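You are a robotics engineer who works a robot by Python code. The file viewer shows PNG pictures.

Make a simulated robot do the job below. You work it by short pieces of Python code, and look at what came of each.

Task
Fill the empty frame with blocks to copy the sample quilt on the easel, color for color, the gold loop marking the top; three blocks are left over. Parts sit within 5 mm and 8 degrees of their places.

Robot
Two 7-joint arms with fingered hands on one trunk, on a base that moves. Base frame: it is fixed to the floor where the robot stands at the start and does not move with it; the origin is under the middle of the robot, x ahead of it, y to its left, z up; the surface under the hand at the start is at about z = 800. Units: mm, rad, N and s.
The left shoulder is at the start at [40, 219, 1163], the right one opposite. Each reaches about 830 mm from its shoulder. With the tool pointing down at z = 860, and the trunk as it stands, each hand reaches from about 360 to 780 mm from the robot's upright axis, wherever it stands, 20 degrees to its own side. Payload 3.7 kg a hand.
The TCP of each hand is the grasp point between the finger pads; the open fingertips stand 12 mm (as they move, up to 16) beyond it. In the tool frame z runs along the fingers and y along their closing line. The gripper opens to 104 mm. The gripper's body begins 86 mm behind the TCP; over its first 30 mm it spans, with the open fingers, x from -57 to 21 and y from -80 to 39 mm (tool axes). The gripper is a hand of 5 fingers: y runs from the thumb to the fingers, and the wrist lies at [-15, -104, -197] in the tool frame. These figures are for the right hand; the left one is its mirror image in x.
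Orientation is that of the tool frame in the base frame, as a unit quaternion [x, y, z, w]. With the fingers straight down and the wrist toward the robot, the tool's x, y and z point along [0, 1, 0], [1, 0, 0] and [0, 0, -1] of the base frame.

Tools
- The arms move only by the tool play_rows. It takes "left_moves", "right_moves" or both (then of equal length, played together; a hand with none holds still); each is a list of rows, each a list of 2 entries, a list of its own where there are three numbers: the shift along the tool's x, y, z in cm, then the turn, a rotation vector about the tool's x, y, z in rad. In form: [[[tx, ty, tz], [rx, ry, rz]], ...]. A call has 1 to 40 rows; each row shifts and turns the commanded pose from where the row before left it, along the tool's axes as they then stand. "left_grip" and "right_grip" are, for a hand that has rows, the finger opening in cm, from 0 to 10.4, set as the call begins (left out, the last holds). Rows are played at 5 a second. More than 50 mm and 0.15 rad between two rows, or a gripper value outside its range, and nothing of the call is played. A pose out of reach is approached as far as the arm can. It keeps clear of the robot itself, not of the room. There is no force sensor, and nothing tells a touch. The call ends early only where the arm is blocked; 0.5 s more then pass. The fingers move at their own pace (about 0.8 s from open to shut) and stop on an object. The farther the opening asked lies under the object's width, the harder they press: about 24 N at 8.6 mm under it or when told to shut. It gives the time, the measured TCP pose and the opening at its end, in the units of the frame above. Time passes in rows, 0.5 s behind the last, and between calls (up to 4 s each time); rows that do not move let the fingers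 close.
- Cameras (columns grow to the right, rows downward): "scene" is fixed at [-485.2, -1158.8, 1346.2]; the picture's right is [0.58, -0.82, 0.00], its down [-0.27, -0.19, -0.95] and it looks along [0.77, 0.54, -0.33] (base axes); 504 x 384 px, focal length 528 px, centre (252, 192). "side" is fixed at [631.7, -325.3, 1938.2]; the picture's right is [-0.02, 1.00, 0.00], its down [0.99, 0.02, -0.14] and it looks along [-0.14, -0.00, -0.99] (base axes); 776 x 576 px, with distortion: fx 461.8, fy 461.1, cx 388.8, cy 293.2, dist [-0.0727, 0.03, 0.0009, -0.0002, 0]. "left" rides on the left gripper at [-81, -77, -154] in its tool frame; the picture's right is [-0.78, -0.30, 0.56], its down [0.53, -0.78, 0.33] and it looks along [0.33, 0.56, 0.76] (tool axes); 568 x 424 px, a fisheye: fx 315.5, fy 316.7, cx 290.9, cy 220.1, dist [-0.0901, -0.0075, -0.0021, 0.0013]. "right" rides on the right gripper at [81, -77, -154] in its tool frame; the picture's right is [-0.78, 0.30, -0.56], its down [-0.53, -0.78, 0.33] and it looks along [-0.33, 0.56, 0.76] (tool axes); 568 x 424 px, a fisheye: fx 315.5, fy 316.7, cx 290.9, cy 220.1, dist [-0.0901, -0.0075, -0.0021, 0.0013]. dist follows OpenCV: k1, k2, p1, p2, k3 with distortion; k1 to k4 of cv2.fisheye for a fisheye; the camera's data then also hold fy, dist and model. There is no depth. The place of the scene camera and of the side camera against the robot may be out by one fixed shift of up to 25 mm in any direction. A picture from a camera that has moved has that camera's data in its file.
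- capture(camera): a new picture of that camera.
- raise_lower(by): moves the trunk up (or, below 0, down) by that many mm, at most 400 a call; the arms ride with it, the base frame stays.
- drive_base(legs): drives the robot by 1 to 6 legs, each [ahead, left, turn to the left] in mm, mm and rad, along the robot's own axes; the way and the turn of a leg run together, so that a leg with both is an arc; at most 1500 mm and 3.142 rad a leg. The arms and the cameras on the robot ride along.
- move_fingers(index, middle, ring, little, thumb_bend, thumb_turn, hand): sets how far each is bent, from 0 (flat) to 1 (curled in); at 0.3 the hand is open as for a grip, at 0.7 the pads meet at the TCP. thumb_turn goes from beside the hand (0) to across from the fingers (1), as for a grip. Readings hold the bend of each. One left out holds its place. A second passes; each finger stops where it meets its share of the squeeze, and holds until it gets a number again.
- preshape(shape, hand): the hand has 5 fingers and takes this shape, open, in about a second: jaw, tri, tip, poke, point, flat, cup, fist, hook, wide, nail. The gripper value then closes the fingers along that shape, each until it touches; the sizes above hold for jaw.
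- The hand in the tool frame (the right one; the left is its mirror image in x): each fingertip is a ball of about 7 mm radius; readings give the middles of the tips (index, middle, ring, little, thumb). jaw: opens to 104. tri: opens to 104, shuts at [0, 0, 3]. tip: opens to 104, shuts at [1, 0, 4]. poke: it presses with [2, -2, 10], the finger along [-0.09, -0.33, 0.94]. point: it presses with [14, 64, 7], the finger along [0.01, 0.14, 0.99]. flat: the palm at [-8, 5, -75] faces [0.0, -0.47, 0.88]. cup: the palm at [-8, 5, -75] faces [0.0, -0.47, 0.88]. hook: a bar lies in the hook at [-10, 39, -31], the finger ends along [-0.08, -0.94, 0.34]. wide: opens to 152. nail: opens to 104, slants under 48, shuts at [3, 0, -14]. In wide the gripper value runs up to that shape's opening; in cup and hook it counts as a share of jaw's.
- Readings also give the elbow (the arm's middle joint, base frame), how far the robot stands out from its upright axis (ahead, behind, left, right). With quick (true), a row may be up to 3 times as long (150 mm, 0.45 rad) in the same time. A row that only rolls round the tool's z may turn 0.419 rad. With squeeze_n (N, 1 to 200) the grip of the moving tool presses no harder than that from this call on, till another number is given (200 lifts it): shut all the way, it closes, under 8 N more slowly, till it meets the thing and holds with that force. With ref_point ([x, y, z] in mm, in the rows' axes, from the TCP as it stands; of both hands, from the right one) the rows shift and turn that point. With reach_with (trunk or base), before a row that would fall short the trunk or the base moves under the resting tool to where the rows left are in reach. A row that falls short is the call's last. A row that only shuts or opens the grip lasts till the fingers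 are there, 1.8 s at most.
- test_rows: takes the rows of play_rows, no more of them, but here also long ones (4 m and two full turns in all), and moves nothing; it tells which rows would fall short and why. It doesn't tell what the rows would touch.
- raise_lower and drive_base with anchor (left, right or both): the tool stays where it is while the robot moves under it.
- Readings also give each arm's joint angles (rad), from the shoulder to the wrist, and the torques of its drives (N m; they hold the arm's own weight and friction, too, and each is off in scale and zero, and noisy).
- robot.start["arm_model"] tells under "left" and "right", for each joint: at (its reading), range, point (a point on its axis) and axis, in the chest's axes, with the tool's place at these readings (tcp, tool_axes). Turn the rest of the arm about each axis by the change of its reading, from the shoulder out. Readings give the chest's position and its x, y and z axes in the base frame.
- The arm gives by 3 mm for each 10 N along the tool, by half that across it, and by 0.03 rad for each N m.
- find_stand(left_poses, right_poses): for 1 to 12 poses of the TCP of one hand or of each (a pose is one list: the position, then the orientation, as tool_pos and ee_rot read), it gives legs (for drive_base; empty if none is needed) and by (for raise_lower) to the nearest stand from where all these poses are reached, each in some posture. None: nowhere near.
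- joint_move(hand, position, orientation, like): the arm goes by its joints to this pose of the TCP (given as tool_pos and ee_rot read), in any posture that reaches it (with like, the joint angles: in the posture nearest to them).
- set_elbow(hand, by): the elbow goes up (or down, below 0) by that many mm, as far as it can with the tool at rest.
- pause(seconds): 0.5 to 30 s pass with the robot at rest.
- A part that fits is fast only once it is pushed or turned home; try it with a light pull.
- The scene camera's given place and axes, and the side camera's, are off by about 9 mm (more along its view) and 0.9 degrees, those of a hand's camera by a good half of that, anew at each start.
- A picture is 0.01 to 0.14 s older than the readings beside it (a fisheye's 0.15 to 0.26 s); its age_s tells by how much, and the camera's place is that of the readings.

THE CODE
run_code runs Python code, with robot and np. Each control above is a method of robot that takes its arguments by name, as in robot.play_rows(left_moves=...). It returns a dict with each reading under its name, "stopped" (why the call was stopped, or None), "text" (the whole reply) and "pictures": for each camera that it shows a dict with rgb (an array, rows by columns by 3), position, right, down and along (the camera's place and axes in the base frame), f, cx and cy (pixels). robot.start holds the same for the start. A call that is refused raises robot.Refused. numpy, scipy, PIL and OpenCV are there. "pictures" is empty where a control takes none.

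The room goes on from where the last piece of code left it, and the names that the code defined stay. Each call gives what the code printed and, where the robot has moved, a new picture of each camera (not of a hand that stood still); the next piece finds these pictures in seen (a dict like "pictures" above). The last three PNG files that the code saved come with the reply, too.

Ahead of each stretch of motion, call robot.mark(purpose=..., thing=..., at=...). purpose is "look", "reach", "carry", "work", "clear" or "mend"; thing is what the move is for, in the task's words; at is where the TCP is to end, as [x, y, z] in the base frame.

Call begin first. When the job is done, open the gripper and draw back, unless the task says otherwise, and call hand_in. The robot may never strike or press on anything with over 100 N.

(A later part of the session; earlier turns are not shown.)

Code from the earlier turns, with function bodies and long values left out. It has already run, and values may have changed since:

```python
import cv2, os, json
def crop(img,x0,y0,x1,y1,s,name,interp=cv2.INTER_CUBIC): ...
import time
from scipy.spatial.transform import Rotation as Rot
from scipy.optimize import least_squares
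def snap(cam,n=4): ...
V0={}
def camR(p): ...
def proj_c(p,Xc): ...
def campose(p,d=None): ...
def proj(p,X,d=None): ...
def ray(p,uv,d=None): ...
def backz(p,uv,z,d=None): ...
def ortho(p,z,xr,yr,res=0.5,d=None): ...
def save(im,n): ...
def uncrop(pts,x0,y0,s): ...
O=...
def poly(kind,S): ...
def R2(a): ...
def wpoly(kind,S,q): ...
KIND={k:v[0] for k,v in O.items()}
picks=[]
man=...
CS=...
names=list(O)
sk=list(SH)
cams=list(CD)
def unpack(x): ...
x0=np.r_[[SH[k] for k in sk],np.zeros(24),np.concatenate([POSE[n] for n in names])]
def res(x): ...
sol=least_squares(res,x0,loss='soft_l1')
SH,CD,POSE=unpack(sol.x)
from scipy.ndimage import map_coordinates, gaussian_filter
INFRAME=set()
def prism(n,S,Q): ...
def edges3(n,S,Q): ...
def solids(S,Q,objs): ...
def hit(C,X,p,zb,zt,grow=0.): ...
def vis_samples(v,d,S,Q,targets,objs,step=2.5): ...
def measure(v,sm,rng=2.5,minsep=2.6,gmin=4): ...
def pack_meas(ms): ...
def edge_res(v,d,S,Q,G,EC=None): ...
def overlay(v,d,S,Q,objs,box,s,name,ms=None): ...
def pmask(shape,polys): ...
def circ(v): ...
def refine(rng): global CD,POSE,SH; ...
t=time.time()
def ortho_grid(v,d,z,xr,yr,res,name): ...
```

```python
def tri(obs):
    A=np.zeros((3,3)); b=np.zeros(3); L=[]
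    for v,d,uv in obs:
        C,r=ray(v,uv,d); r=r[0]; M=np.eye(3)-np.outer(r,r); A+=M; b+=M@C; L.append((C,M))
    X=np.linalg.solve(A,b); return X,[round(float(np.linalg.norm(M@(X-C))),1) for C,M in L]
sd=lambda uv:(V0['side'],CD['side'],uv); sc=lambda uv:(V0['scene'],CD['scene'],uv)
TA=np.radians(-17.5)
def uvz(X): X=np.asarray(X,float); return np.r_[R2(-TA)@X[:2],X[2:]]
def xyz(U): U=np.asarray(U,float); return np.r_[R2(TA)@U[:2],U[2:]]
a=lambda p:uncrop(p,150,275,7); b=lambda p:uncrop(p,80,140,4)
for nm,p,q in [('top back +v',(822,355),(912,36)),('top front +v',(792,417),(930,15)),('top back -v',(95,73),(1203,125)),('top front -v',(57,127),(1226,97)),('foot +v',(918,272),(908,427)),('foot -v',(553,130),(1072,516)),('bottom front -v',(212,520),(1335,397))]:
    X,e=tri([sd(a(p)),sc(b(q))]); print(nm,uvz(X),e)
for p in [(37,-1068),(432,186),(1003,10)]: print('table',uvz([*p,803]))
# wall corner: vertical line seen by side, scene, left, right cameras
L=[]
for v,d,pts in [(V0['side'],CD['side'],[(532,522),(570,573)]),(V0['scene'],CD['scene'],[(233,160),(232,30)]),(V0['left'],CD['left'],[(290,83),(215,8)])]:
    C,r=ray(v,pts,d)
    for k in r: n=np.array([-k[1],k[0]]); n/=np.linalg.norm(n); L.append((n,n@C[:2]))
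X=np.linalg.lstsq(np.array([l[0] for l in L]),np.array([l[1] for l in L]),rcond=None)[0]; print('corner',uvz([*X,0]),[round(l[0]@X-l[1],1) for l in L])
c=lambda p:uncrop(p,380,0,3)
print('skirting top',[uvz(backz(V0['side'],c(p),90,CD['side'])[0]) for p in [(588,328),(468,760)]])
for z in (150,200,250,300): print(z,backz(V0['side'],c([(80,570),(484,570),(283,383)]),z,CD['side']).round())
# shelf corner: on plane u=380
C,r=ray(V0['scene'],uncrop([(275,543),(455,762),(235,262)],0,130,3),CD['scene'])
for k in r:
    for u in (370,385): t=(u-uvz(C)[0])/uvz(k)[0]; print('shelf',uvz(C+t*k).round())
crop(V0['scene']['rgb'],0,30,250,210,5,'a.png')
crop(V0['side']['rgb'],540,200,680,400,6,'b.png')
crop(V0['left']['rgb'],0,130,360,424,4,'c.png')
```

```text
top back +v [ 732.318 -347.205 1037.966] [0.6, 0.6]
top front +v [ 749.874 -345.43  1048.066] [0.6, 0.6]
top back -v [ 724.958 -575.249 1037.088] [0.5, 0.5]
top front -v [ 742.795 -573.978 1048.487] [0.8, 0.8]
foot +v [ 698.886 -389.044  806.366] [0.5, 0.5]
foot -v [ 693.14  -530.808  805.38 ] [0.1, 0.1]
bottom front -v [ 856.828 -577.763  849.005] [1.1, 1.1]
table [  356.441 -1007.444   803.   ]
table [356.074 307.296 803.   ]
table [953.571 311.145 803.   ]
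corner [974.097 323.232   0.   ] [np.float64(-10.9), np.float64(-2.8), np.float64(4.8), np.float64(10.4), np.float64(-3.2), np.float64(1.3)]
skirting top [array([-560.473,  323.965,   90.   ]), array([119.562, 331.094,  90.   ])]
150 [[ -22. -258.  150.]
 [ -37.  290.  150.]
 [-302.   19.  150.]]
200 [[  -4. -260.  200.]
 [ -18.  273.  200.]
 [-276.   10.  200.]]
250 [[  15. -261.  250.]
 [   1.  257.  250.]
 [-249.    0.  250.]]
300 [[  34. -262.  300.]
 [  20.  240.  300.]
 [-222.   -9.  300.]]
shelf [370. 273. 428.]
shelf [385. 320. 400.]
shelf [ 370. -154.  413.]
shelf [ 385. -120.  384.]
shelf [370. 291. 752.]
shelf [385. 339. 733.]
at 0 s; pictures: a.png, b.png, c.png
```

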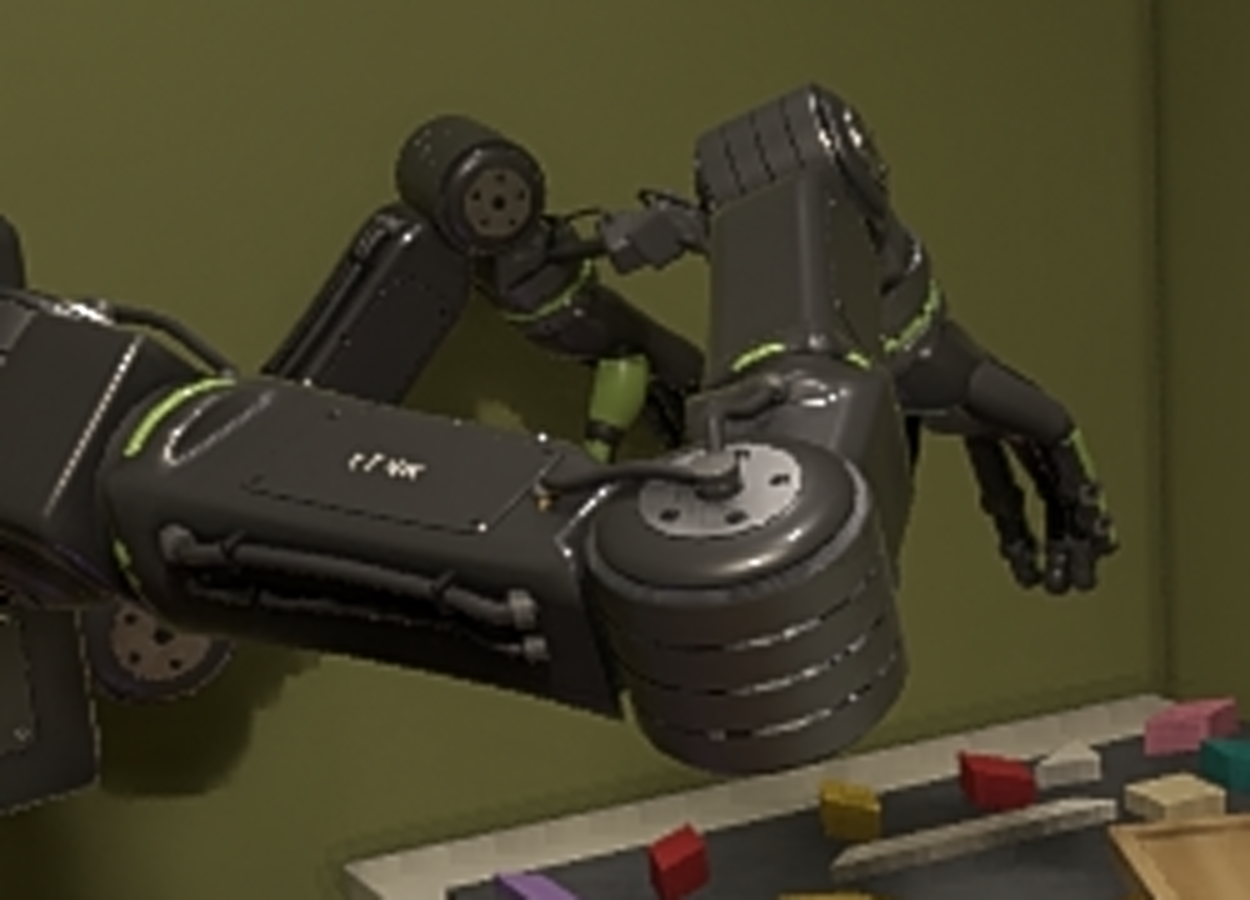

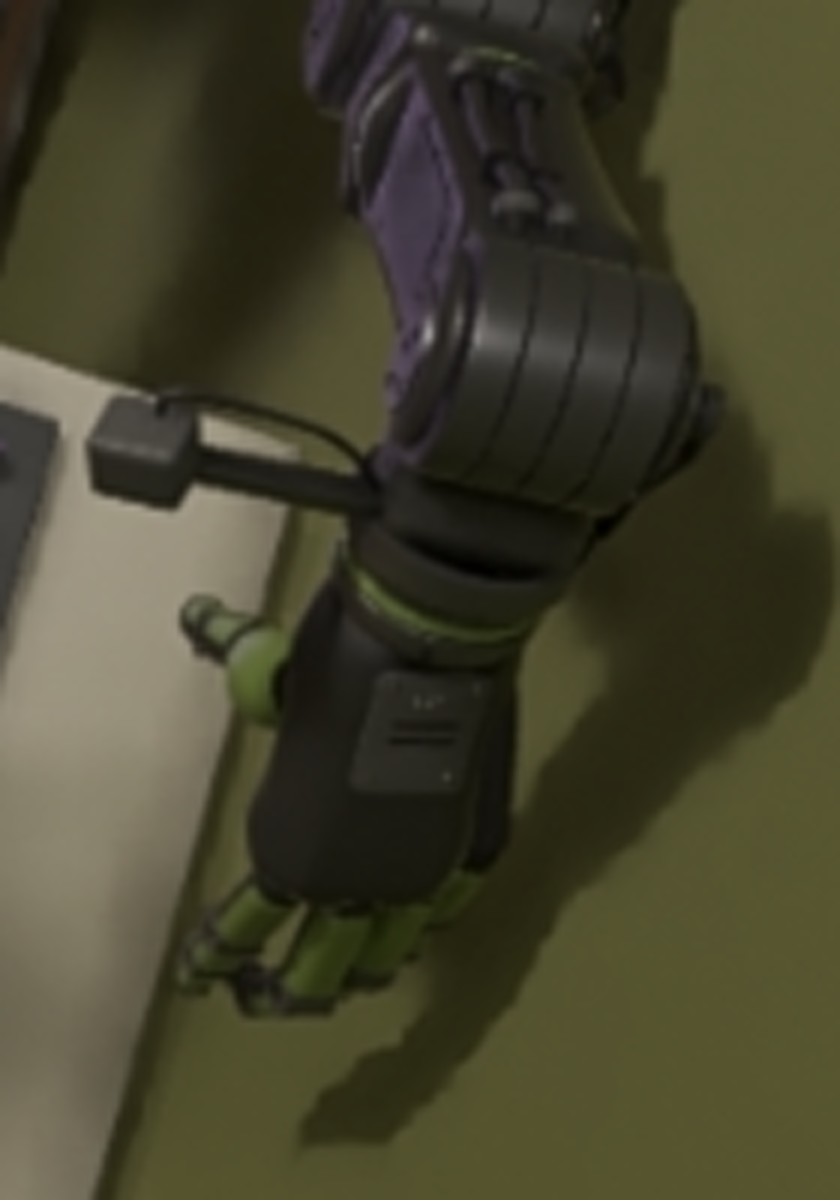

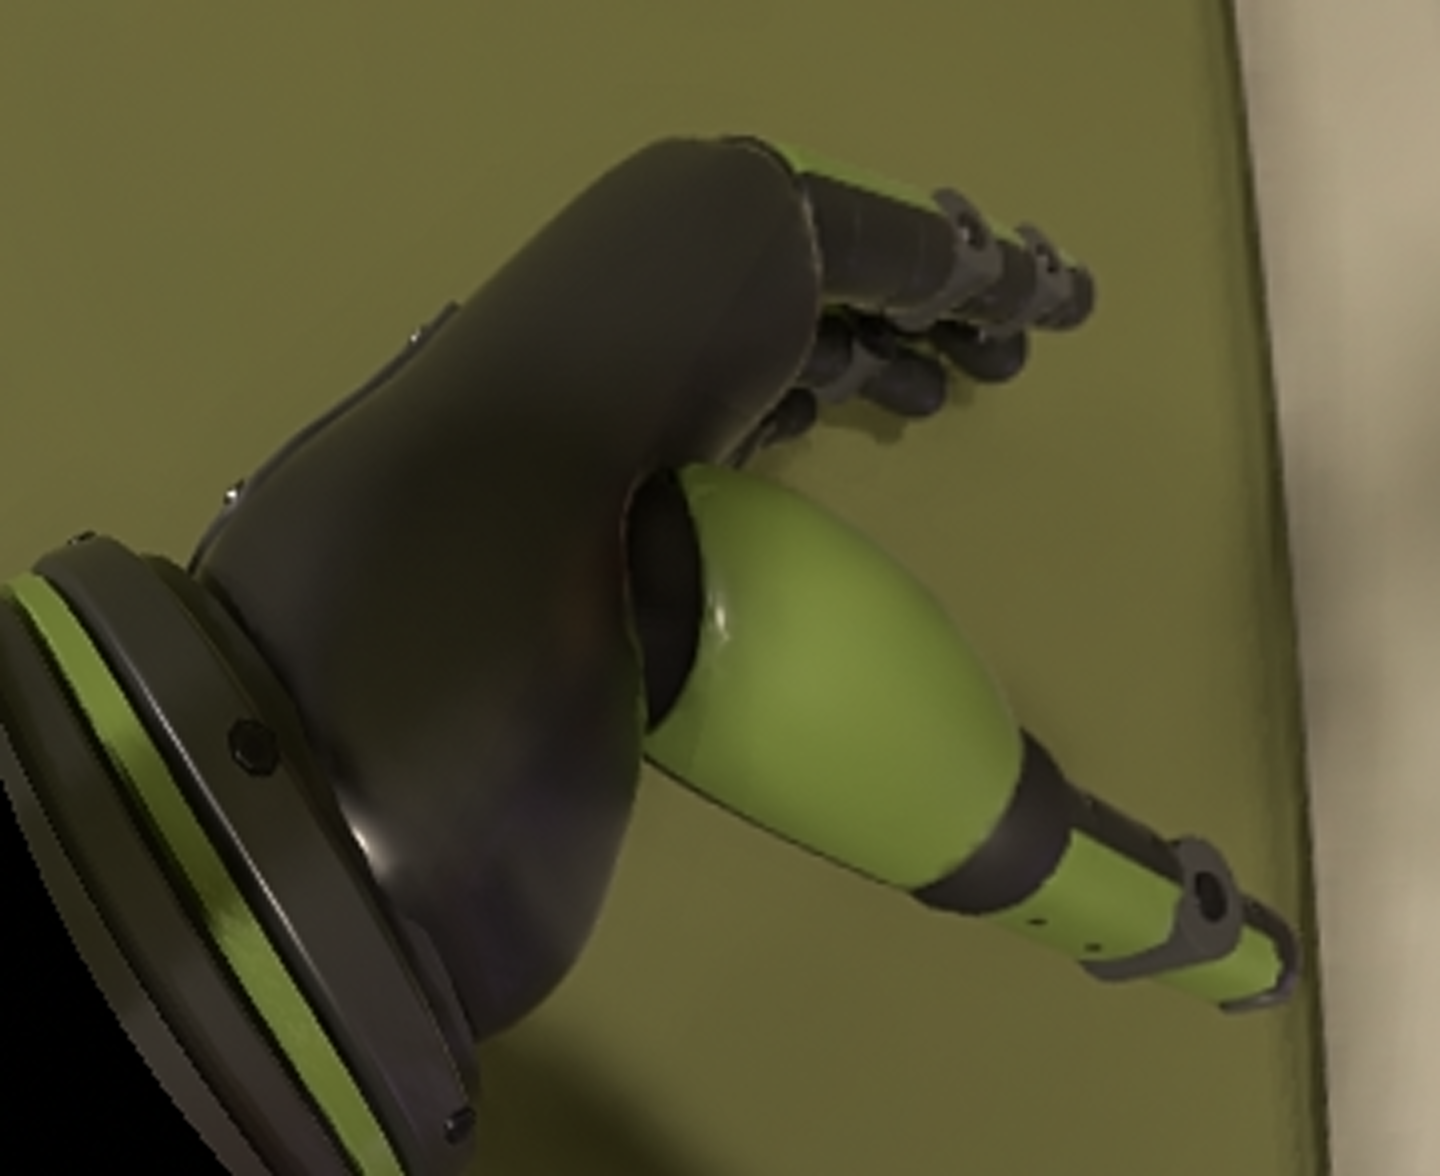

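```python
AM=robot.start['arm_model']; ST=robot.start
def skew(a): return np.array([[0,-a[2],a[1]],[a[2],0,-a[0]],[-a[1],a[0],0]])
KM={}
for h in AM:
    m=AM[h]; ax=np.array(m['axis'],float); ax/=np.linalg.norm(ax,axis=1)[:,None]
    Rt=np.array(m['tool_axes'],float).T; u_,s_,vt_=np.linalg.svd(Rt)
    KM[h]=dict(at=np.array(m['at']),rg=np.array(m['range']),pt=np.array(m['point'],float),ax=ax,tcp=np.array(m['tcp'],float),Rt=u_@vt_,K=[skew(a) for a in ax])
def fk(h,q):
    m=KM[h]; R=np.eye(3); t=np.zeros(3); pts=[]; axs=[]
    for i in range(7):
        pts.append(R@m['pt'][i]+t); axs.append(R@m['ax'][i]); a=q[i]-m['at'][i]; K=m['K'][i]
        Ri=np.eye(3)+np.sin(a)*K+(1-np.cos(a))*K@K
        t=t+R@(m['pt'][i]-Ri@m['pt'][i]); R=R@Ri
    return R@m['tcp']+t,R@m['Rt'],np.array(pts),np.array(axs)
def ik(h,p,Rd,q0,it=60,qref=None,gain=0.):
    q=np.array(q0,float); rg=KM[h]['rg']
    for k in range(it):
        pp,R,pts,axs=fk(h,q); e=np.r_[(p-pp)/300,Rot.from_matrix(Rd@R.T).as_rotvec()]
        if np.abs(e).max()<3e-4 and (gain==0 or k>it//2): break
        J=np.r_[np.cross(axs,pp-pts).T/300,axs.T]; Ji=J.T@np.linalg.inv(J@J.T+1e-3*np.eye(6))
        dq=Ji@e
        if gain and k<=it//2: dq+=(np.eye(7)-Ji@J)@(qref-q)*gain
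        dq*=min(1,.3/np.abs(dq).max()); q=np.clip(q+dq,rg[:,0]+.03,rg[:,1]-.03)
    return q,np.abs(e).max()<2e-3
p_,R_,pts,axs=fk('left',KM['left']['at'])
print(np.linalg.norm(pts[3]-pts[1]),np.linalg.norm(pts[5]-pts[3]),R_.T@(pts[5]-p_),R_.T@(pts[6]-p_))
def Rdown(yaw):  # tool y along base heading yaw
    y=np.array([np.cos(yaw),np.sin(yaw),0]); z=np.array([0,0,-1.]); return np.c_[np.cross(y,z),y,z]
print(Rdown(0))
r=robot.test_rows(left_moves=[[[-10,0,0],[0,0,0]],[[0,0,15],[0,0,0.3]]]); print(r)
r=robot.find_stand(left_poses=[[*xyz([921,83,815]),*Rot.from_matrix(Rdown(TA)).as_quat()],[*xyz([850,-170,830]),*Rot.from_matrix(Rdown(np.radians(-39))).as_quat()]]); print(r)
for n in names: print(n,uvz(np.r_[POSE[n][:2],0])[:2].round(),round(np.degrees(POSE[n][2]-TA),1))
c=lambda p:uncrop(p,380,0,3)
for z in (1200,1230,1260): print('chest top',backz(V0['side'],c([(345,92),(832,105)]),z,CD['side']).round())
for z in (850,900,950): print('chest bottom',backz(V0['side'],c([(287,312),(660,323)]),z,CD['side']).round())
```

```text
317.8218683476642 293.4694021529332 [  15.01  -104.418 -197.188] [  15.015  -71.279 -153.241]
[[-0.  1.  0.]
 [ 1.  0.  0.]
 [ 0.  0. -1.]]
{'stopped': None, 'text': 'every row is in reach\nleft fingertips at the last pose, as now bent (base frame): [[640.0, -66.0, 857.0], [645.0, -50.0, 856.0], [651.0, -34.0, 860.0], [653.0, -19.0, 879.0], [529.0, -26.0, 858.0]]', 'every row is in reach': '', 'left fingertips at the last pose, as now bent (base frame)': [[640.0, -66.0, 857.0], [645.0, -50.0, 856.0], [651.0, -34.0, 860.0], [653.0, -19.0, 879.0], [529.0, -26.0, 858.0]], 'pictures': {}}
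{'stopped': None, 'text': 'legs: None\nby: None', 'legs': None, 'by': None, 'pictures': {}}
pinkA [ 478. -564.] -3.1
pstripA [ 537. -515.] -1.6
blueS [ 433. -456.] -90.4
greenA [ 490. -455.] -92.5
greenB [ 442. -380.] -132.0
tealA [ 600. -561.] 181.9
creamA [ 552. -442.] -104.9
orange [ 534. -370.] -7.1
blueD [ 635. -456.] -14.4
ptriA [ 643. -390.] -32.4
wstripA [ 916. -440.] -90.4
ptriB [428. -45.] 183.5
pstripB [411.  86.] -89.8
yellowA [522. -16.] -48.8
redA [492. 131.] 54.0
wstripB [663.  81.] -1.1
yellowB [618. 154.] 88.8
redB [721. 147.] 96.2
creamB [799.  56.] -0.5
wtriA [786. 159.] -147.2
tealB [867.  74.] -77.4
pinkB [892. 170.] 4.0
wtriB [921.  82.] -92.4
frame [ 778. -143.] -21.5
chest top [[  68. -135. 1200.]
 [  63.  161. 1200.]]
chest top [[  91. -142. 1230.]
 [  87.  142. 1230.]]
chest top [[ 115. -149. 1260.]
 [ 111.  123. 1260.]]
chest bottom [[   5. -106.  850.]
 [   3.  216.  850.]]
chest bottom [[  35. -115.  900.]
 [  33.  192.  900.]]
chest bottom [[  65. -125.  950.]
 [  63.  168.  950.]]
at 0 s; pictures: scene, side
```

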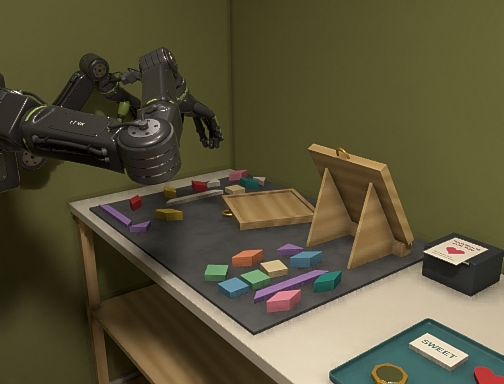

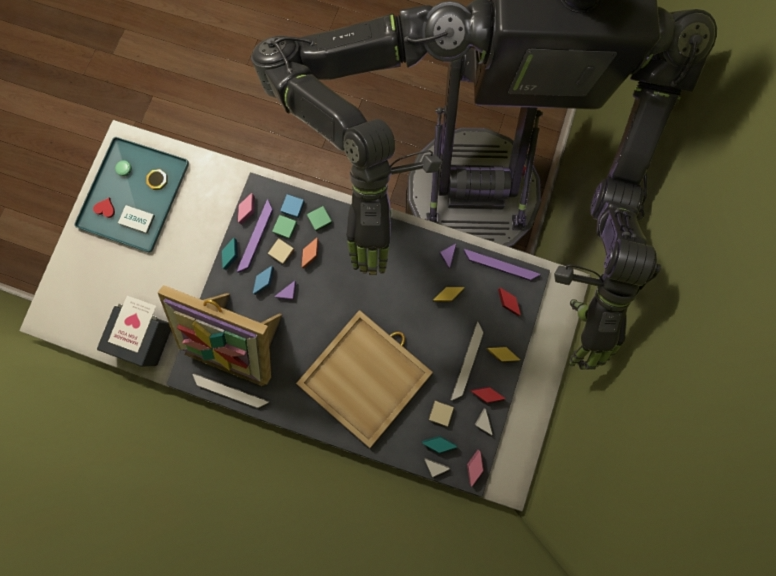

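```python
# obstacles in table frame
EAS=dict(v0=-580,v1=-343)
def seg_d(p,a,b):
    t=np.clip(((p-a)@(b-a))/((b-a)@(b-a)),0,1); return np.linalg.norm(p-a-t[...,None]*(b-a),axis=-1)
EPOLY=np.array([[698,805],[728,1037],[750,1050],[777,1040],[876,845],[868,805]],float)
def easel_d(U):
    q=U[:,[0,2]]; d=np.min([seg_d(q,EPOLY[i],EPOLY[(i+1)%6]) for i in range(6)],0)
    ins=np.array([cv2.pointPolygonTest(EPOLY.astype(np.float32),(float(a),float(b)),False)>0 for a,b in q]); d=np.where(ins,0,d)
    dv=np.maximum(0,np.maximum(EAS['v0']-U[:,1],U[:,1]-EAS['v1'])); return np.hypot(d,dv)
RT=np.eye(3); RT[:2,:2]=R2(-TA)
WU,WV=976,330
HS=np.array([[15,-104,-197,58],[15,-71,-153,45],[15,-50,-125,40],[0,-15,-100,24],[35,-15,-100,24],[-5,20,-80,19],[18,20,-80,19],[40,20,-80,19],[0,-40,-65,20],[-86,-85,-165,22],[-40,-80,-160,10],[-8,50,-35,9],[12,50,-35,9],[30,50,-35,9],[45,45,-45,9]],float)
def spheres(h,q,Rc,pc):
    p,R,pts,_=fk(h,q); hs=HS.copy()
    if h=='right': hs[:,0]*=-1
    A=[[*(pts[1]+(pts[3]-pts[1])*t),r] for t,r in[(0,60),(.3,55),(.6,52),(1,66)]]+[[*(pts[3]+(pts[5]-pts[3])*t),r] for t,r in[(.25,55),(.5,52),(.75,48)]]
    A=np.r_[np.array(A),np.c_[hs[:,:3]@R.T+p,hs[:,3]]]; A[:,:3]=A[:,:3]@Rc.T+pc; return A
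def clear(A):
    U=A[:,:3]@RT.T; r=A[:,3]
    tb=np.hypot(np.maximum(0,356-U[:7,0]),np.maximum(0,U[:7,2]-835))-r[:7]
    return dict(far=(WU-U[:,0]-r).min(),left=(WV-U[:,1]-r).min(),easel=(easel_d(U)-r).min(),table=tb.min())
def chest(u,v,hd,z):
    Rc=np.eye(3); Rc[:2,:2]=R2(np.radians(hd)+TA); return Rc,xyz([u,v,z])
def family(h,p,Rd,Rc,pc,seed=None):
    pl=Rc.T@(p-pc); Rl=Rc.T@Rd; rg=KM[h]['rg']; out=[]
    W=pl+Rl@np.array([15 if h=='left' else -15,-104.4,-197.2])
    if np.linalg.norm(W-KM[h]['pt'][1])>608: return []
    seeds=[seed] if seed is not None else [[.6,.6,0,1.3,0,-1,0],[.3,1.2,-.8,1.5,1,-1,0],[0,1.,.5,1.8,-1,-1,0],[1,.2,-.3,1.5,0,-1.6,.3]]
    for s in seeds:
        q,ok=ik(h,pl,Rl,s)
        if ok: break
    else: return []
    for sg in(1,-1):
        qq=q.copy(); nv=None
        for k in range(28):
            pp,R,pts,axs=fk(h,qq); J=np.r_[np.cross(axs,pp-pts).T/300,axs.T]; n=np.linalg.svd(J)[2][-1]
            if nv is None: n=n*sg*np.sign(n[2])
            elif n@nv<0: n=-n
            nv=n; q2,ok=ik(h,pl,Rl,qq+n*.18,it=8)
            if not ok or np.linalg.norm(q2-qq)<.05: break
            qq=q2; out.append(qq)
    return [q]+out
def margin(h,q): rg=KM[h]['rg']; return np.minimum(q-rg[:,0],rg[:,1]-q).min()
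def evalp(h,u,v,z,yaw,Rc,pc):
    F=family(h,xyz([u,v,z]),Rdown(np.radians(yaw)+TA),Rc,pc)
    if not F: return None
    sc=[(min(clear(spheres(h,q,Rc,pc)).values()),margin(h,q),q) for q in F]
    b=max(sc,key=lambda s:min(s[0]/25,s[1]/.35,1)+.01*s[1]); return b
tests=[('pstripB',411,86,0),('ptriB',428,-45,-64),('ptriB',428,-45,-86),('ptriB',428,-45,-109),('yellowA',522,-16,19),('yellowA',522,-16,-116),('redA',492,131,-13),('redA',492,131,-58),('wstripB',663,81,-91),('wstripB',663,81,89),('yellowB',618,154,21),('yellowB',618,154,-24),('redB',721,147,-16),('creamB',799,56,0),('wtriA',786,159,-35),('wtriA',786,159,-57),('tealB',867,74,-10),('tealB',867,74,35),('pinkB',892,170,65),('wtriB',921,82,-2),('wtriB',921,82,20),('pinkA',478,-564,-70),('pstripA',537,-515,-92),('greenA',490,-455,-92),('greenB',442,-380,-42),('tealA',600,-561,-66),('tealA',600,-561,-111),('creamA',552,-442,-105),('ptriA',643,-390,-100),('ptriA',643,-390,35),
('top',693,-110,-21),('bottom',863,-176,-21),('right',811,-58,-111),('right',811,-58,68),('left',745,-228,-111),('BR',851,-111,-21),('BL',810,-216,-21),('BL',810,-216,-111),('c',778,-143,23),('c',778,-143,68),('c',778,-143,-66)]
for stand in [(100,-230,-45,1162)]:
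    Rc,pc=chest(*stand); print(stand,uvz(Rc@KM['left']['pt'][1]+pc))
    for nm,u,v,yw in tests:
        b=evalp('left',u,v,820,yw,Rc,pc)
        print(nm,yw,None if b is None else (round(b[0]),round(b[1],2),b[2].round(2)))
```

```text
(100, -230, -45, 1162) [ 283.282 -100.175 1162.2  ]
pstripB 0 (171, np.float64(0.03), array([-1.12, -0.37,  1.23,  2.44,  1.08, -0.96, -0.27]))
ptriB -64 (130, np.float64(0.05), array([-1.02, -0.  ,  1.06,  2.47,  1.36, -1.32, -0.95]))
ptriB -86 (116, np.float64(0.13), array([-0.92,  0.12,  1.08,  2.38,  1.47, -1.58, -1.2 ]))
ptriB -109 (108, np.float64(0.2), array([-0.91,  0.31,  1.01,  2.31,  1.55, -1.71, -1.42]))
yellowA 19 None
yellowA -116 (93, np.float64(0.28), array([-0.82,  0.64,  0.98,  1.96,  1.65, -1.73, -1.54]))
redA -13 (81, np.float64(0.36), array([-0.49, -0.03,  1.68,  2.15,  1.03, -1.62, -0.68]))
redA -58 (45, np.float64(0.29), array([-0.76,  0.2 ,  1.52,  1.87,  1.47, -1.72, -1.24]))
wstripB -91 (87, np.float64(0.38), array([-0.71,  0.9 ,  1.03,  1.3 ,  1.69, -1.63, -1.58]))
wstripB 89 (148, np.float64(0.54), array([ 1.48,  0.14,  2.  ,  1.86, -1.67, -0.6 ,  0.49]))
yellowB 21 (52, np.float64(0.49), array([-0.57,  0.28,  1.3 ,  2.02,  0.54, -1.38,  0.22]))
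yellowB -24 (57, np.float64(0.55), array([-0.59,  0.39,  1.43,  1.75,  1.12, -1.46, -0.69]))
redB -16 (37, np.float64(0.68), array([-0.46,  0.63,  1.26,  1.51,  0.97, -1.33, -0.49]))
creamB 0 (47, np.float64(0.79), array([-0.29,  0.76,  0.86,  1.53,  0.65, -1.22,  0.14]))
wtriA -35 (41, np.float64(0.72), array([-0.43,  0.97,  1.07,  0.97,  1.34, -1.26, -0.96]))
wtriA -57 (18, np.float64(0.52), array([-0.26,  1.17,  0.82,  0.56,  1.56, -1.42, -1.49]))
tealB -10 (46, np.float64(0.96), array([-0.19,  1.05,  0.61,  1.07,  1.03, -0.98, -0.15]))
tealB 35 (54, np.float64(1.05), array([-0.1 ,  1.52, -0.34,  1.2 ,  0.97, -0.9 ,  1.39]))
pinkB 65 (20, np.float64(0.51), array([ 0.65,  0.92,  0.69,  0.55, -0.41, -1.19,  0.93]))
wtriB -2 (-5, np.float64(0.64), array([ 0.29,  1.27, -0.22,  0.68,  1.36, -0.75, -0.06]))
wtriB 20 (-4, np.float64(0.77), array([ 0.42,  0.9 ,  0.58,  0.81,  0.24, -1.08,  0.24]))
pinkA -70 (145, np.float64(0.78), array([ 1.35,  0.5 , -1.76,  1.73,  0.73, -0.95,  1.11]))
pstripA -92 (61, np.float64(0.84), array([ 0.71,  0.56, -0.8 ,  1.68,  0.93, -1.16, -0.08]))
greenA -92 (156, np.float64(0.53), array([ 1.47,  0.85, -1.95,  1.99,  0.91, -0.61,  0.64]))
greenB -42 (176, np.float64(0.12), array([ 1.7 ,  0.55, -2.38,  2.39,  0.46, -1.35,  2.24]))
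tealA -66 (37, np.float64(0.99), array([ 1.21,  0.59, -1.49,  1.45,  0.89, -0.88,  0.68]))
tealA -111 (16, np.float64(0.93), array([ 1.3 ,  0.53, -1.57,  1.1 ,  1.87, -0.83, -0.78]))
creamA -105 (64, np.float64(0.76), array([ 0.58,  0.72, -0.65,  1.75,  1.18, -1.2 , -0.45]))
ptriA -100 (8, np.float64(0.94), array([ 0.71,  0.95, -0.81,  1.57,  1.48, -1.03, -0.63]))
ptriA 35 (7, np.float64(0.07), array([ 0.49, -0.33,  0.19,  1.6 , -1.02, -1.72,  1.  ]))
top -21 (91, np.float64(0.46), array([-0.61,  0.88,  0.57,  2.05,  0.7 , -1.12,  0.52]))
bottom -21 (46, np.float64(1.21), array([ 1.01,  1.32, -1.34,  1.3 ,  1.13, -0.67,  0.63]))
right -111 None
right 68 (41, np.float64(0.54), array([ 0.75,  0.14,  0.97,  1.37, -1.06, -1.47,  0.86]))
left -111 (48, np.float64(0.79), array([ 0.88,  1.2 , -1.07,  1.15,  2.08, -1.2 , -1.45]))
BR -21 (58, np.float64(1.15), array([ 0.25,  1.4 , -0.53,  1.36,  1.17, -0.67,  0.46]))
BL -21 (58, np.float64(0.96), array([ 1.13,  1.34, -1.51,  1.56,  0.91, -0.75,  0.98]))
BL -111 (57, np.float64(0.54), array([ 1.17,  0.99, -1.37,  0.57,  2.23, -1.38, -1.74]))
c 23 (66, np.float64(0.77), array([ 1.32,  1.39, -1.76,  1.74,  0.75, -1.24,  1.83]))
c 68 (26, np.float64(0.38), array([ 0.69,  0.01,  0.77,  1.45, -1.07, -1.62,  1.01]))
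c -66 (130, np.float64(1.02), array([-0.14,  1.24,  0.07,  1.41,  1.66, -0.92, -0.71]))
at 0 s; pictures: none, as the robot has not moved
```

```python
for stand in [(-60,-200,-20,1162),(-30,-230,-25,1162),(0,-260,-25,1162),(30,-300,-20,1162)]:
    Rc,pc=chest(*stand); print(stand,uvz(Rc@KM['left']['pt'][1]+pc))
    for nm,u,v,z,yw in [('pstripB',411,86,820,0),('top',693,-110,835,-21)]:
        F=family('left',xyz([u,v,z]),Rdown(np.radians(yw)+TA),Rc,pc)
        F.sort(key=lambda q:q[2])
        for q in F[::5]:
            A=spheres('left',q,Rc,pc); print('  ',nm,round(min(clear(A).values())),round(margin('left',q),2),q.round(2),uvz(A[3,:3]).round())
# rectified sample
A_=xyz([742.8,-574,1048.5]);B_=xyz([749.9,-345.4,1048.1]);C_=xyz([856.8,-577.8,849])
ex=(B_-A_)/np.linalg.norm(B_-A_); ey=(C_-A_); ey-=ex*(ey@ex); ey/=np.linalg.norm(ey); nz=np.cross(ey,ex); nz*=np.sign(nz[2])
g=np.arange(0,230,.4); GX,GY=np.meshgrid(g,g); outs=[]
for hh in (8,16.5):
    X=A_+GX[...,None]*ex+GY[...,None]*ey+nz*hh; uv=proj(V0['side'],X,CD['side']).astype(np.float32)
    im=cv2.remap(V0['side']['avg'],uv[...,0],uv[...,1],cv2.INTER_CUBIC); outs.append(np.clip(255*(np.clip(im,0,255)/255*1.7)**.85,0,255).astype(np.uint8))
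save(np.hstack(outs),'a.png')
```

```text
(-60, -200, -20, 1162) [  51.244   -4.88  1162.2  ]
   pstripB -19 0.31 [-0.64  1.06  0.37  2.2   0.58 -1.1   0.85] [  77.  283. 1030.]
   pstripB -35 0.31 [-0.82  1.24  0.42  2.2   0.56 -0.98  1.05] [ 100.  299. 1083.]
   pstripB 135 0.31 [-0.19  0.34  0.56  2.2   0.41 -1.52  0.08] [ 54. 115. 868.]
   pstripB 127 0.31 [ 0.01  0.07  0.72  2.2   0.25 -1.64 -0.26] [ 82.  20. 847.]
   pstripB 117 0.14 [ 0.42 -0.26  1.08  2.2  -0.04 -1.7  -0.82] [ 157. -112.  882.]
   top 186 0.03 [ 1.69  0.52 -2.54  0.89  2.19 -0.35  0.19] [ 366.   37. 1180.]
   top 175 0.59 [ 1.5   0.65 -1.98  0.89  1.6  -0.56  0.34] [ 359.   71. 1136.]
   top 160 0.86 [ 1.22  0.66 -1.3   0.89  1.16 -0.81  0.27] [ 345.   79. 1076.]
   top 119 0.86 [ 0.97  0.52 -0.62  0.89  0.74 -1.02  0.07] [ 329.   51. 1018.]
   top 89 0.66 [ 0.89  0.26  0.02  0.89  0.28 -1.17 -0.21] [315. -14. 985.]
   top 104 0.4 [ 0.98 -0.01  0.64  0.89 -0.21 -1.18 -0.54] [311. -89. 999.]
   top 155 0.24 [ 1.2  -0.16  1.27  0.89 -0.68 -1.05 -0.84] [ 319. -138. 1055.]
   top 173 0.24 [ 1.48 -0.16  1.92  0.89 -1.14 -0.82 -1.06] [ 336. -142. 1127.]
   top 187 0.04 [ 1.69  0.    2.53  0.9  -1.66 -0.53 -1.14] [ 353. -101. 1184.]
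(-30, -230, -25, 1162) [  97.826  -45.318 1162.2  ]
   pstripB 44 0.24 [-0.86  0.71  0.72  2.27  0.65 -1.11  0.53] [ 39. 220. 998.]
   pstripB 113 0.24 [-0.58  0.45  0.76  2.27  0.62 -1.33  0.22] [ 34. 151. 920.]
   pstripB 127 0.24 [-0.13  0.08  0.97  2.27  0.43 -1.64 -0.31] [ 87.   3. 848.]
   pstripB 101 0.2 [ 0.34 -0.15  1.29  2.27  0.13 -1.8  -0.86] [ 186. -120.  866.]
   pstripB 68 0.2 [ 0.84 -0.2   1.66  2.27 -0.2  -1.78 -1.41] [ 291. -185.  952.]
   pstripB 153 0.24 [ 1.35 -0.06  2.03  2.27 -0.48 -1.59 -1.94] [ 377. -176. 1084.]
   pstripB 171 0.24 [ 1.82  0.26  2.3   2.27 -0.64 -1.26 -2.45] [ 408.  -82. 1223.]
   top 191 0.06 [ 1.81  0.83 -2.51  1.24  1.59 -0.34  0.64] [ 393.   66. 1199.]
   top 161 0.74 [ 1.45  0.98 -1.83  1.24  1.28 -0.62  0.55] [ 378.  103. 1134.]
   top 158 1.15 [ 1.03  0.96 -1.12  1.24  1.05 -0.86  0.4 ] [ 361.  106. 1068.]
   top 94 0.9 [ 0.72  0.75 -0.45  1.24  0.76 -1.11  0.17] [341.  72. 994.]
   top 45 0.69 [ 0.65  0.39  0.13  1.24  0.36 -1.31 -0.19] [325. -15. 942.]
   top 56 0.45 [ 0.8   0.05  0.67  1.24 -0.1  -1.37 -0.6 ] [ 325. -121.  953.]
   top 123 0.24 [ 1.09 -0.16  1.24  1.24 -0.52 -1.25 -0.98] [ 341. -195. 1024.]
   top 171 0.23 [ 1.46 -0.17  1.84  1.24 -0.9  -0.99 -1.31] [ 366. -211. 1121.]
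   top 194 0.14 [ 1.77  0.02  2.42  1.24 -1.26 -0.64 -1.56] [ 391. -159. 1210.]
(0, -260, -25, 1162) [ 127.826  -75.318 1162.2  ]
   pstripB 77 0.15 [-1.    0.62  0.84  2.29  0.74 -1.02  0.42] [  26.  187. 1015.]
   pstripB 147 0.23 [-0.61  0.32  0.92  2.29  0.71 -1.35  0.03] [ 33.  95. 911.]
   pstripB 122 0.23 [-0.11  0.03  1.15  2.29  0.5  -1.7  -0.47] [114. -41. 847.]
   pstripB 62 0.12 [ 0.39 -0.11  1.47  2.29  0.17 -1.89 -1.01] [ 232. -141.  869.]
   pstripB 57 0.12 [ 0.88 -0.08  1.79  2.29 -0.2  -1.88 -1.57] [ 345. -184.  957.]
   pstripB 154 0.23 [ 1.37  0.11  2.08  2.29 -0.53 -1.68 -2.11] [ 427. -156. 1091.]
   pstripB 171 0.23 [ 1.86  0.45  2.27  2.29 -0.72 -1.31 -2.6 ] [ 438.  -53. 1230.]
   top 188 0.03 [ 1.88  0.96 -2.54  1.41  1.35 -0.35  0.79] [ 404.   76. 1204.]
   top 155 0.71 [ 1.47  1.11 -1.86  1.41  1.2  -0.61  0.62] [ 386.  109. 1140.]
   top 149 1.1 [ 0.99  1.1  -1.16  1.41  1.06 -0.82  0.47] [ 369.  115. 1081.]
   top 105 0.94 [ 0.61  0.91 -0.48  1.41  0.85 -1.07  0.25] [ 349.   90. 1005.]
   top 34 0.67 [ 0.51  0.52  0.09  1.41  0.5  -1.34 -0.1 ] [332.   5. 933.]
   top 25 0.53 [ 0.65  0.13  0.58  1.41  0.07 -1.46 -0.53] [ 334. -114.  924.]
   top 84 0.26 [ 0.95 -0.14  1.09  1.41 -0.36 -1.4  -0.96] [ 354. -211.  985.]
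   top 163 0.19 [ 1.33 -0.22  1.66  1.41 -0.73 -1.18 -1.34] [ 384. -248. 1087.]
   top 190 0.33 [ 1.71 -0.07  2.23  1.41 -1.04 -0.84 -1.66] [ 412. -214. 1194.]
(30, -300, -20, 1162) [ 141.244 -104.88  1162.2  ]
   pstripB 110 0.12 [-1.03  0.64  0.87  2.24  0.85 -0.96  0.29] [  18.  154. 1024.]
   pstripB 149 0.27 [-0.63  0.35  0.94  2.24  0.81 -1.32 -0.07] [ 32.  67. 918.]
   pstripB 119 0.27 [-0.13  0.07  1.17  2.24  0.58 -1.72 -0.53] [126. -57. 848.]
   pstripB 43 0.07 [ 0.37 -0.06  1.47  2.24  0.23 -1.94 -1.05] [ 251. -145.  867.]
   pstripB 49 0.06 [ 0.85 -0.04  1.77  2.24 -0.19 -1.95 -1.61] [ 366. -178.  950.]
   pstripB 150 0.26 [ 1.33  0.14  2.05  2.24 -0.56 -1.74 -2.14] [ 445. -150. 1080.]
   pstripB 171 0.27 [ 1.82  0.45  2.24  2.24 -0.79 -1.36 -2.61] [ 450.  -55. 1220.]
   top 193 0.03 [ 1.89  0.96 -2.54  1.47  1.33 -0.34  0.76] [ 403.   70. 1206.]
   top 161 0.7 [ 1.47  1.12 -1.86  1.47  1.2  -0.6   0.58] [ 381.  103. 1141.]
   top 157 1.05 [ 0.98  1.11 -1.17  1.47  1.08 -0.81  0.43] [ 364.  107. 1081.]
   top 104 0.94 [ 0.59  0.91 -0.49  1.47  0.88 -1.07  0.22] [ 344.   81. 1004.]
   top 30 0.65 [ 0.48  0.52  0.07  1.47  0.55 -1.35 -0.13] [332.  -6. 928.]
   top 16 0.5 [ 0.61  0.12  0.54  1.47  0.12 -1.51 -0.57] [ 341. -128.  916.]
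   top 75 0.23 [ 0.9  -0.17  1.05  1.47 -0.31 -1.47 -1.01] [ 368. -227.  976.]
   top 161 0.13 [ 1.29 -0.27  1.61  1.47 -0.68 -1.26 -1.39] [ 400. -268. 1077.]
   top 188 0.26 [ 1.68 -0.14  2.18  1.47 -0.99 -0.94 -1.72] [ 429. -238. 1188.]
at 0 s; pictures: a.png
```

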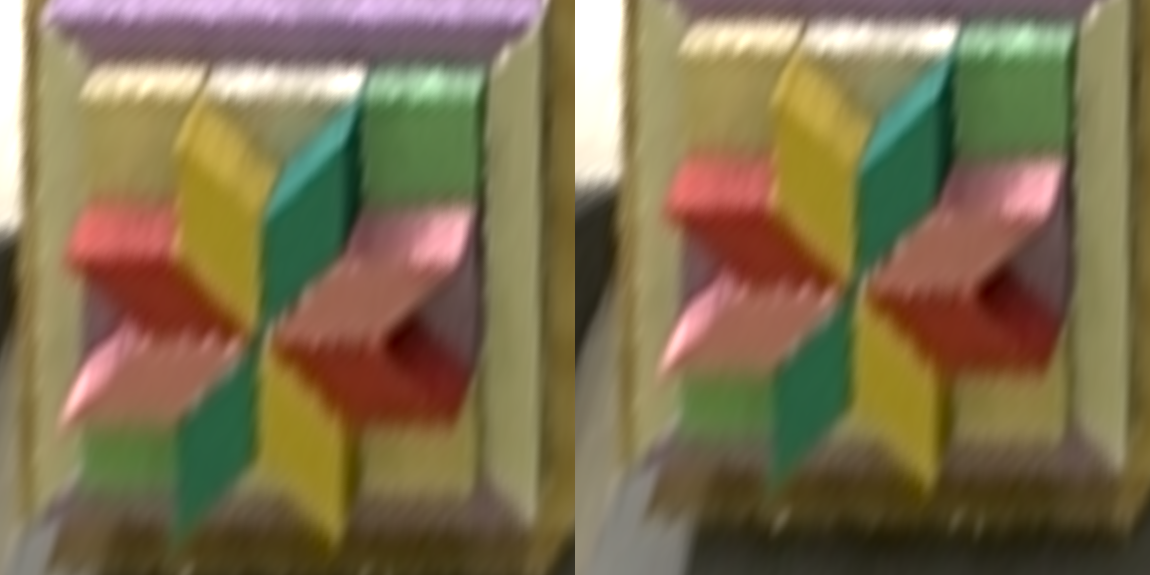

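```python
from scipy.spatial.transform import Slerp
from scipy.interpolate import CubicSpline, PchipInterpolator
LOG=[dict((k,v) for k,v in ST.items() if k not in('pictures','arm_model'))]
def rec(r):
    global LAST
    LAST={k:v for k,v in r.items() if k!='pictures'}; LOG.append(LAST); return r
LAST=LOG[0]
def tp(r=None,h='left'):
    r=r or LAST; return np.array(r[h+'_tool_pos'],float),Rot.from_quat(r[h+'_ee_rot']).as_matrix()
def yawof(R): return np.arctan2(R[1,1],R[0,1])
def show(r=None):
    r=r or LAST; p,R=tp(r)
    print('t',r.get('clock'),'stopped',r.get('stopped'),'| tcp',p.round(1),'uvz',uvz(p).round(1),'yaw',round(np.degrees(yawof(R)-TA),2),'tilt',np.degrees(R[2,:2]).round(2),'w',r['left_width'])
    x,y,hd=r['robot x, y, heading']; Rc=np.array(r['chest axes']).T; pc=np.array(r['chest position']); q=np.array(r['left_joint angles'])
    print('  q',q.round(2),'elbow',uvz(r['left_elbow']).round(),'base',uvz([x,y,0])[:2].round(),round(np.degrees(hd-TA),1),'chest z',pc[2],{k:int(v) for k,v in clear(spheres('left',q,Rc,pc)).items()})
    print('  tips',np.array(r['left_fingertips']).round(1).tolist(),r['left_bend'])
def leg_to(u,v,hd):
    x,y,h=LAST['robot x, y, heading']; d=R2(-h)@(xyz([u,v,0])[:2]-[x,y]); th=np.radians(hd)+TA-h
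    d=R2(-th/2)@d/np.sinc(th/2/np.pi); return [float(d[0]),float(d[1]),float(th)]
print(ST['left_ee_rot'],ST['left_tool_pos'])
leg=leg_to(-30,-230,-25); print(leg)
robot.mark(purpose='reach',thing='purple border strip',at=[*POSE['pstripB'][:2].round(),820])
r=rec(robot.drive_base(legs=[leg])); print(r['text']); show()
```

```text
[0.707, 0.707, 0.0, -0.001] [586.3, 56.2, 1009.6]
[-17.830984143745997, -237.54082484195445, -0.7417649320975901]
clock: 2.8
left_tool_pos: [369.9, -566.0, 1009.0]
left_ee_rot: [0.915, 0.403, 0.001, -0.002]
left_width: 103.7
left_shape: jaw
left_bend: [0.3, 0.3, 0.3, 0.3, 0.3, 0.97]
left_fingertips: [[-6.3, 57.7, 2.7], [11.4, 58.4, 3.6], [28.0, 60.4, 0.3], [42.6, 57.1, -18.9], [-0.5, -59.0, 2.4]]
left_joint angles: [0.937, -0.152, -0.311, 1.536, -0.052, -1.861, 0.326]
left_joint torques: [15.52, -1.55, 1.62, 4.85, -0.05, 0.66, 0.02]
left_elbow: [235.7, -293.6, 994.1]
right_tool_pos: [-23.8, -739.7, 1045.2]
right_ee_rot: [0.915, 0.403, 0.001, -0.002]
right_width: 103.8
right_shape: jaw
right_bend: [0.3, 0.3, 0.3, 0.3, 0.3, 0.97]
right_fingertips: [[5.3, 58.0, 3.0], [-10.3, 59.1, 4.4], [-27.5, 59.1, 0.4], [-43.7, 57.2, -19.1], [0.2, -59.5, 1.6]]
right_joint angles: [0.897, 1.401, -0.524, 2.213, -1.866, 1.459, -2.417]
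right_joint torques: [8.33, 5.91, 6.0, 0.09, -0.55, -0.67, 0.16]
right_elbow: [-383.3, -672.7, 1138.9]
trunk travel left (down, up): [-400.0, 71.0]
robot x, y, heading: [-97.3, -210.5, -0.742]
stands out: [663.0, 344.0, 278.0, 605.0]
chest position: [-99.8, -214.1, 1162.8]
chest axes: [[0.7387, -0.6741, -0.0017], [0.6741, 0.7387, 0.0026], [-0.0005, -0.003, 1.0]]
t 2.8 stopped None | tcp [ 369.9 -566.  1009. ] uvz [ 523.  -428.6 1009. ] yaw -24.96 tilt [ 0.2  -0.16] w 103.7
  q [ 0.94 -0.15 -0.31  1.54 -0.05 -1.86  0.33] elbow [ 313. -209.  994.] base [ -29. -230.] -25.0 chest z 1162.8 {'far': 384, 'left': 319, 'easel': 137, 'table': 98}
  tips [[-6.3, 57.7, 2.7], [11.4, 58.4, 3.6], [28.0, 60.4, 0.3], [42.6, 57.1, -18.9], [-0.5, -59.0, 2.4]] [0.3, 0.3, 0.3, 0.3, 0.3, 0.97]
at 3 s; pictures: scene, right, left, side
```

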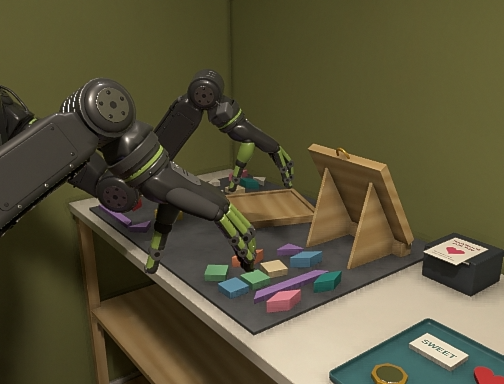

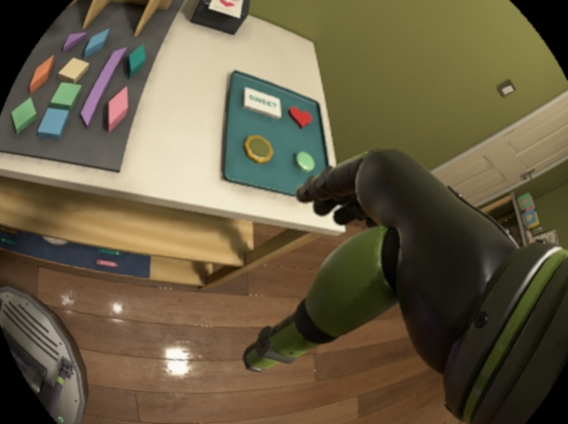

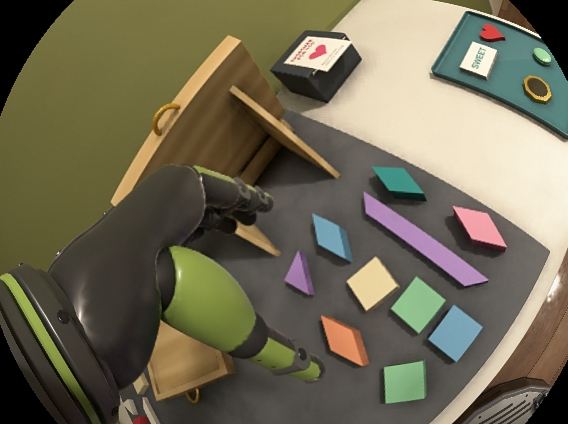

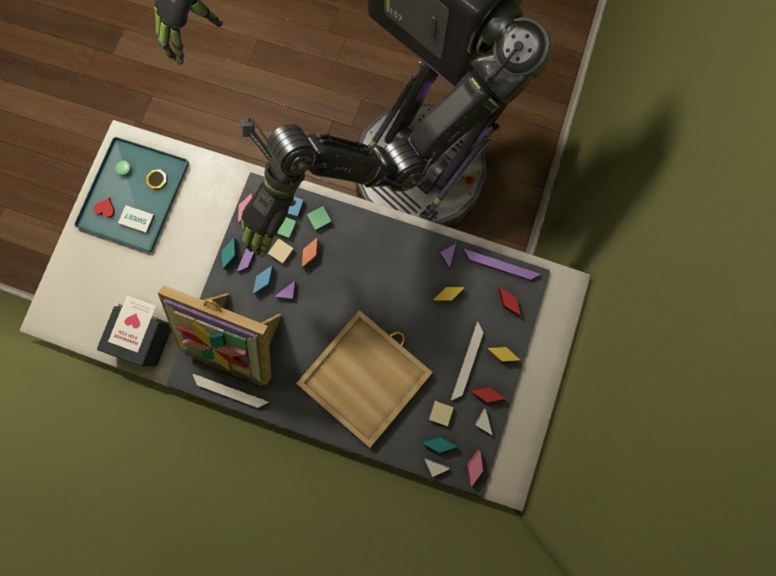

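```python
def snapn(cam,n=4):
    v=snap(cam,n); v['read']=LAST; return v
PALM=[(0,262),(40,258),(105,205),(165,162),(200,160),(208,180),(208,225),(200,243),(235,268),(262,305),(270,325),(240,362),(160,325),(155,360),(125,400),(125,424),(0,424)]
KN=np.array([[-8,30,-68],[13,30,-70],[32,28,-66],[47,24,-62],[-3,-30,-62]],float)
def hand_mask(v,extra=0):
    r=v['read']; p,R=tp(r); m=pmask((424,568),[PALM]).astype(np.uint8); tips=np.array(r['left_fingertips'],float)
    Rc,C=campose(v,CD['left'])
    for i in range(5):
        if i<4: mid=(KN[i]+tips[i])/2+[0,12,0]; pts=[(KN[i],13),(mid,14),(tips[i],9.5)]
        else: mid=(KN[i]+tips[i])/2+[0,-7,0]; pts=[(KN[i],22),(mid,15),(tips[i],9.5)]
        for (a,ra),(b,rb) in zip(pts[:-1],pts[1:]):
            for t in np.linspace(0,1,8):
                X=R@(a+(b-a)*t)+p; uv=proj(v,X,CD['left']); rad=(ra+(rb-ra)*t+extra)*316/np.linalg.norm(X-C)
                cv2.circle(m,(int(uv[0]),int(uv[1])),int(rad),1,-1)
    return (m>0)|circ(v)
VIEWS=[]
for c in cams: V0[c]['objs']=list(names); V0[c]['read']=LOG[0]; VIEWS.append(V0[c])
v=snapn('left'); v['mask']=hand_mask(v); v['objs']=list(names); v['tg']=[n for n in names if n!='wstripA']; VIEWS.append(v); vL=v
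v=snapn('right'); v['mask']=V0['right']['mask']; v['objs']=list(names); v['tg']=['pinkA','pstripA','blueS','greenA','greenB','tealA','creamA','orange','blueD','ptriA']; VIEWS.append(v); vR=v
a=overlay(vL,CD['left'],SH,POSE,names,(130,130,568,424),3,None); mk=cv2.resize(vL['mask'][130:,130:].astype(np.uint8),None,fx=3,fy=3,interpolation=0)>0; a[mk]=a[mk]*.7+[60,0,0]; save(a,'a.png')
overlay(vR,CD['right'],SH,POSE,names,(0,0,260,300),4,'b.png');
sv=snapn('scene'); crop(sv['rgb'],90,60,310,290,5,'c.png');
```

```text
at 3 s; pictures: a.png, b.png, c.png
```

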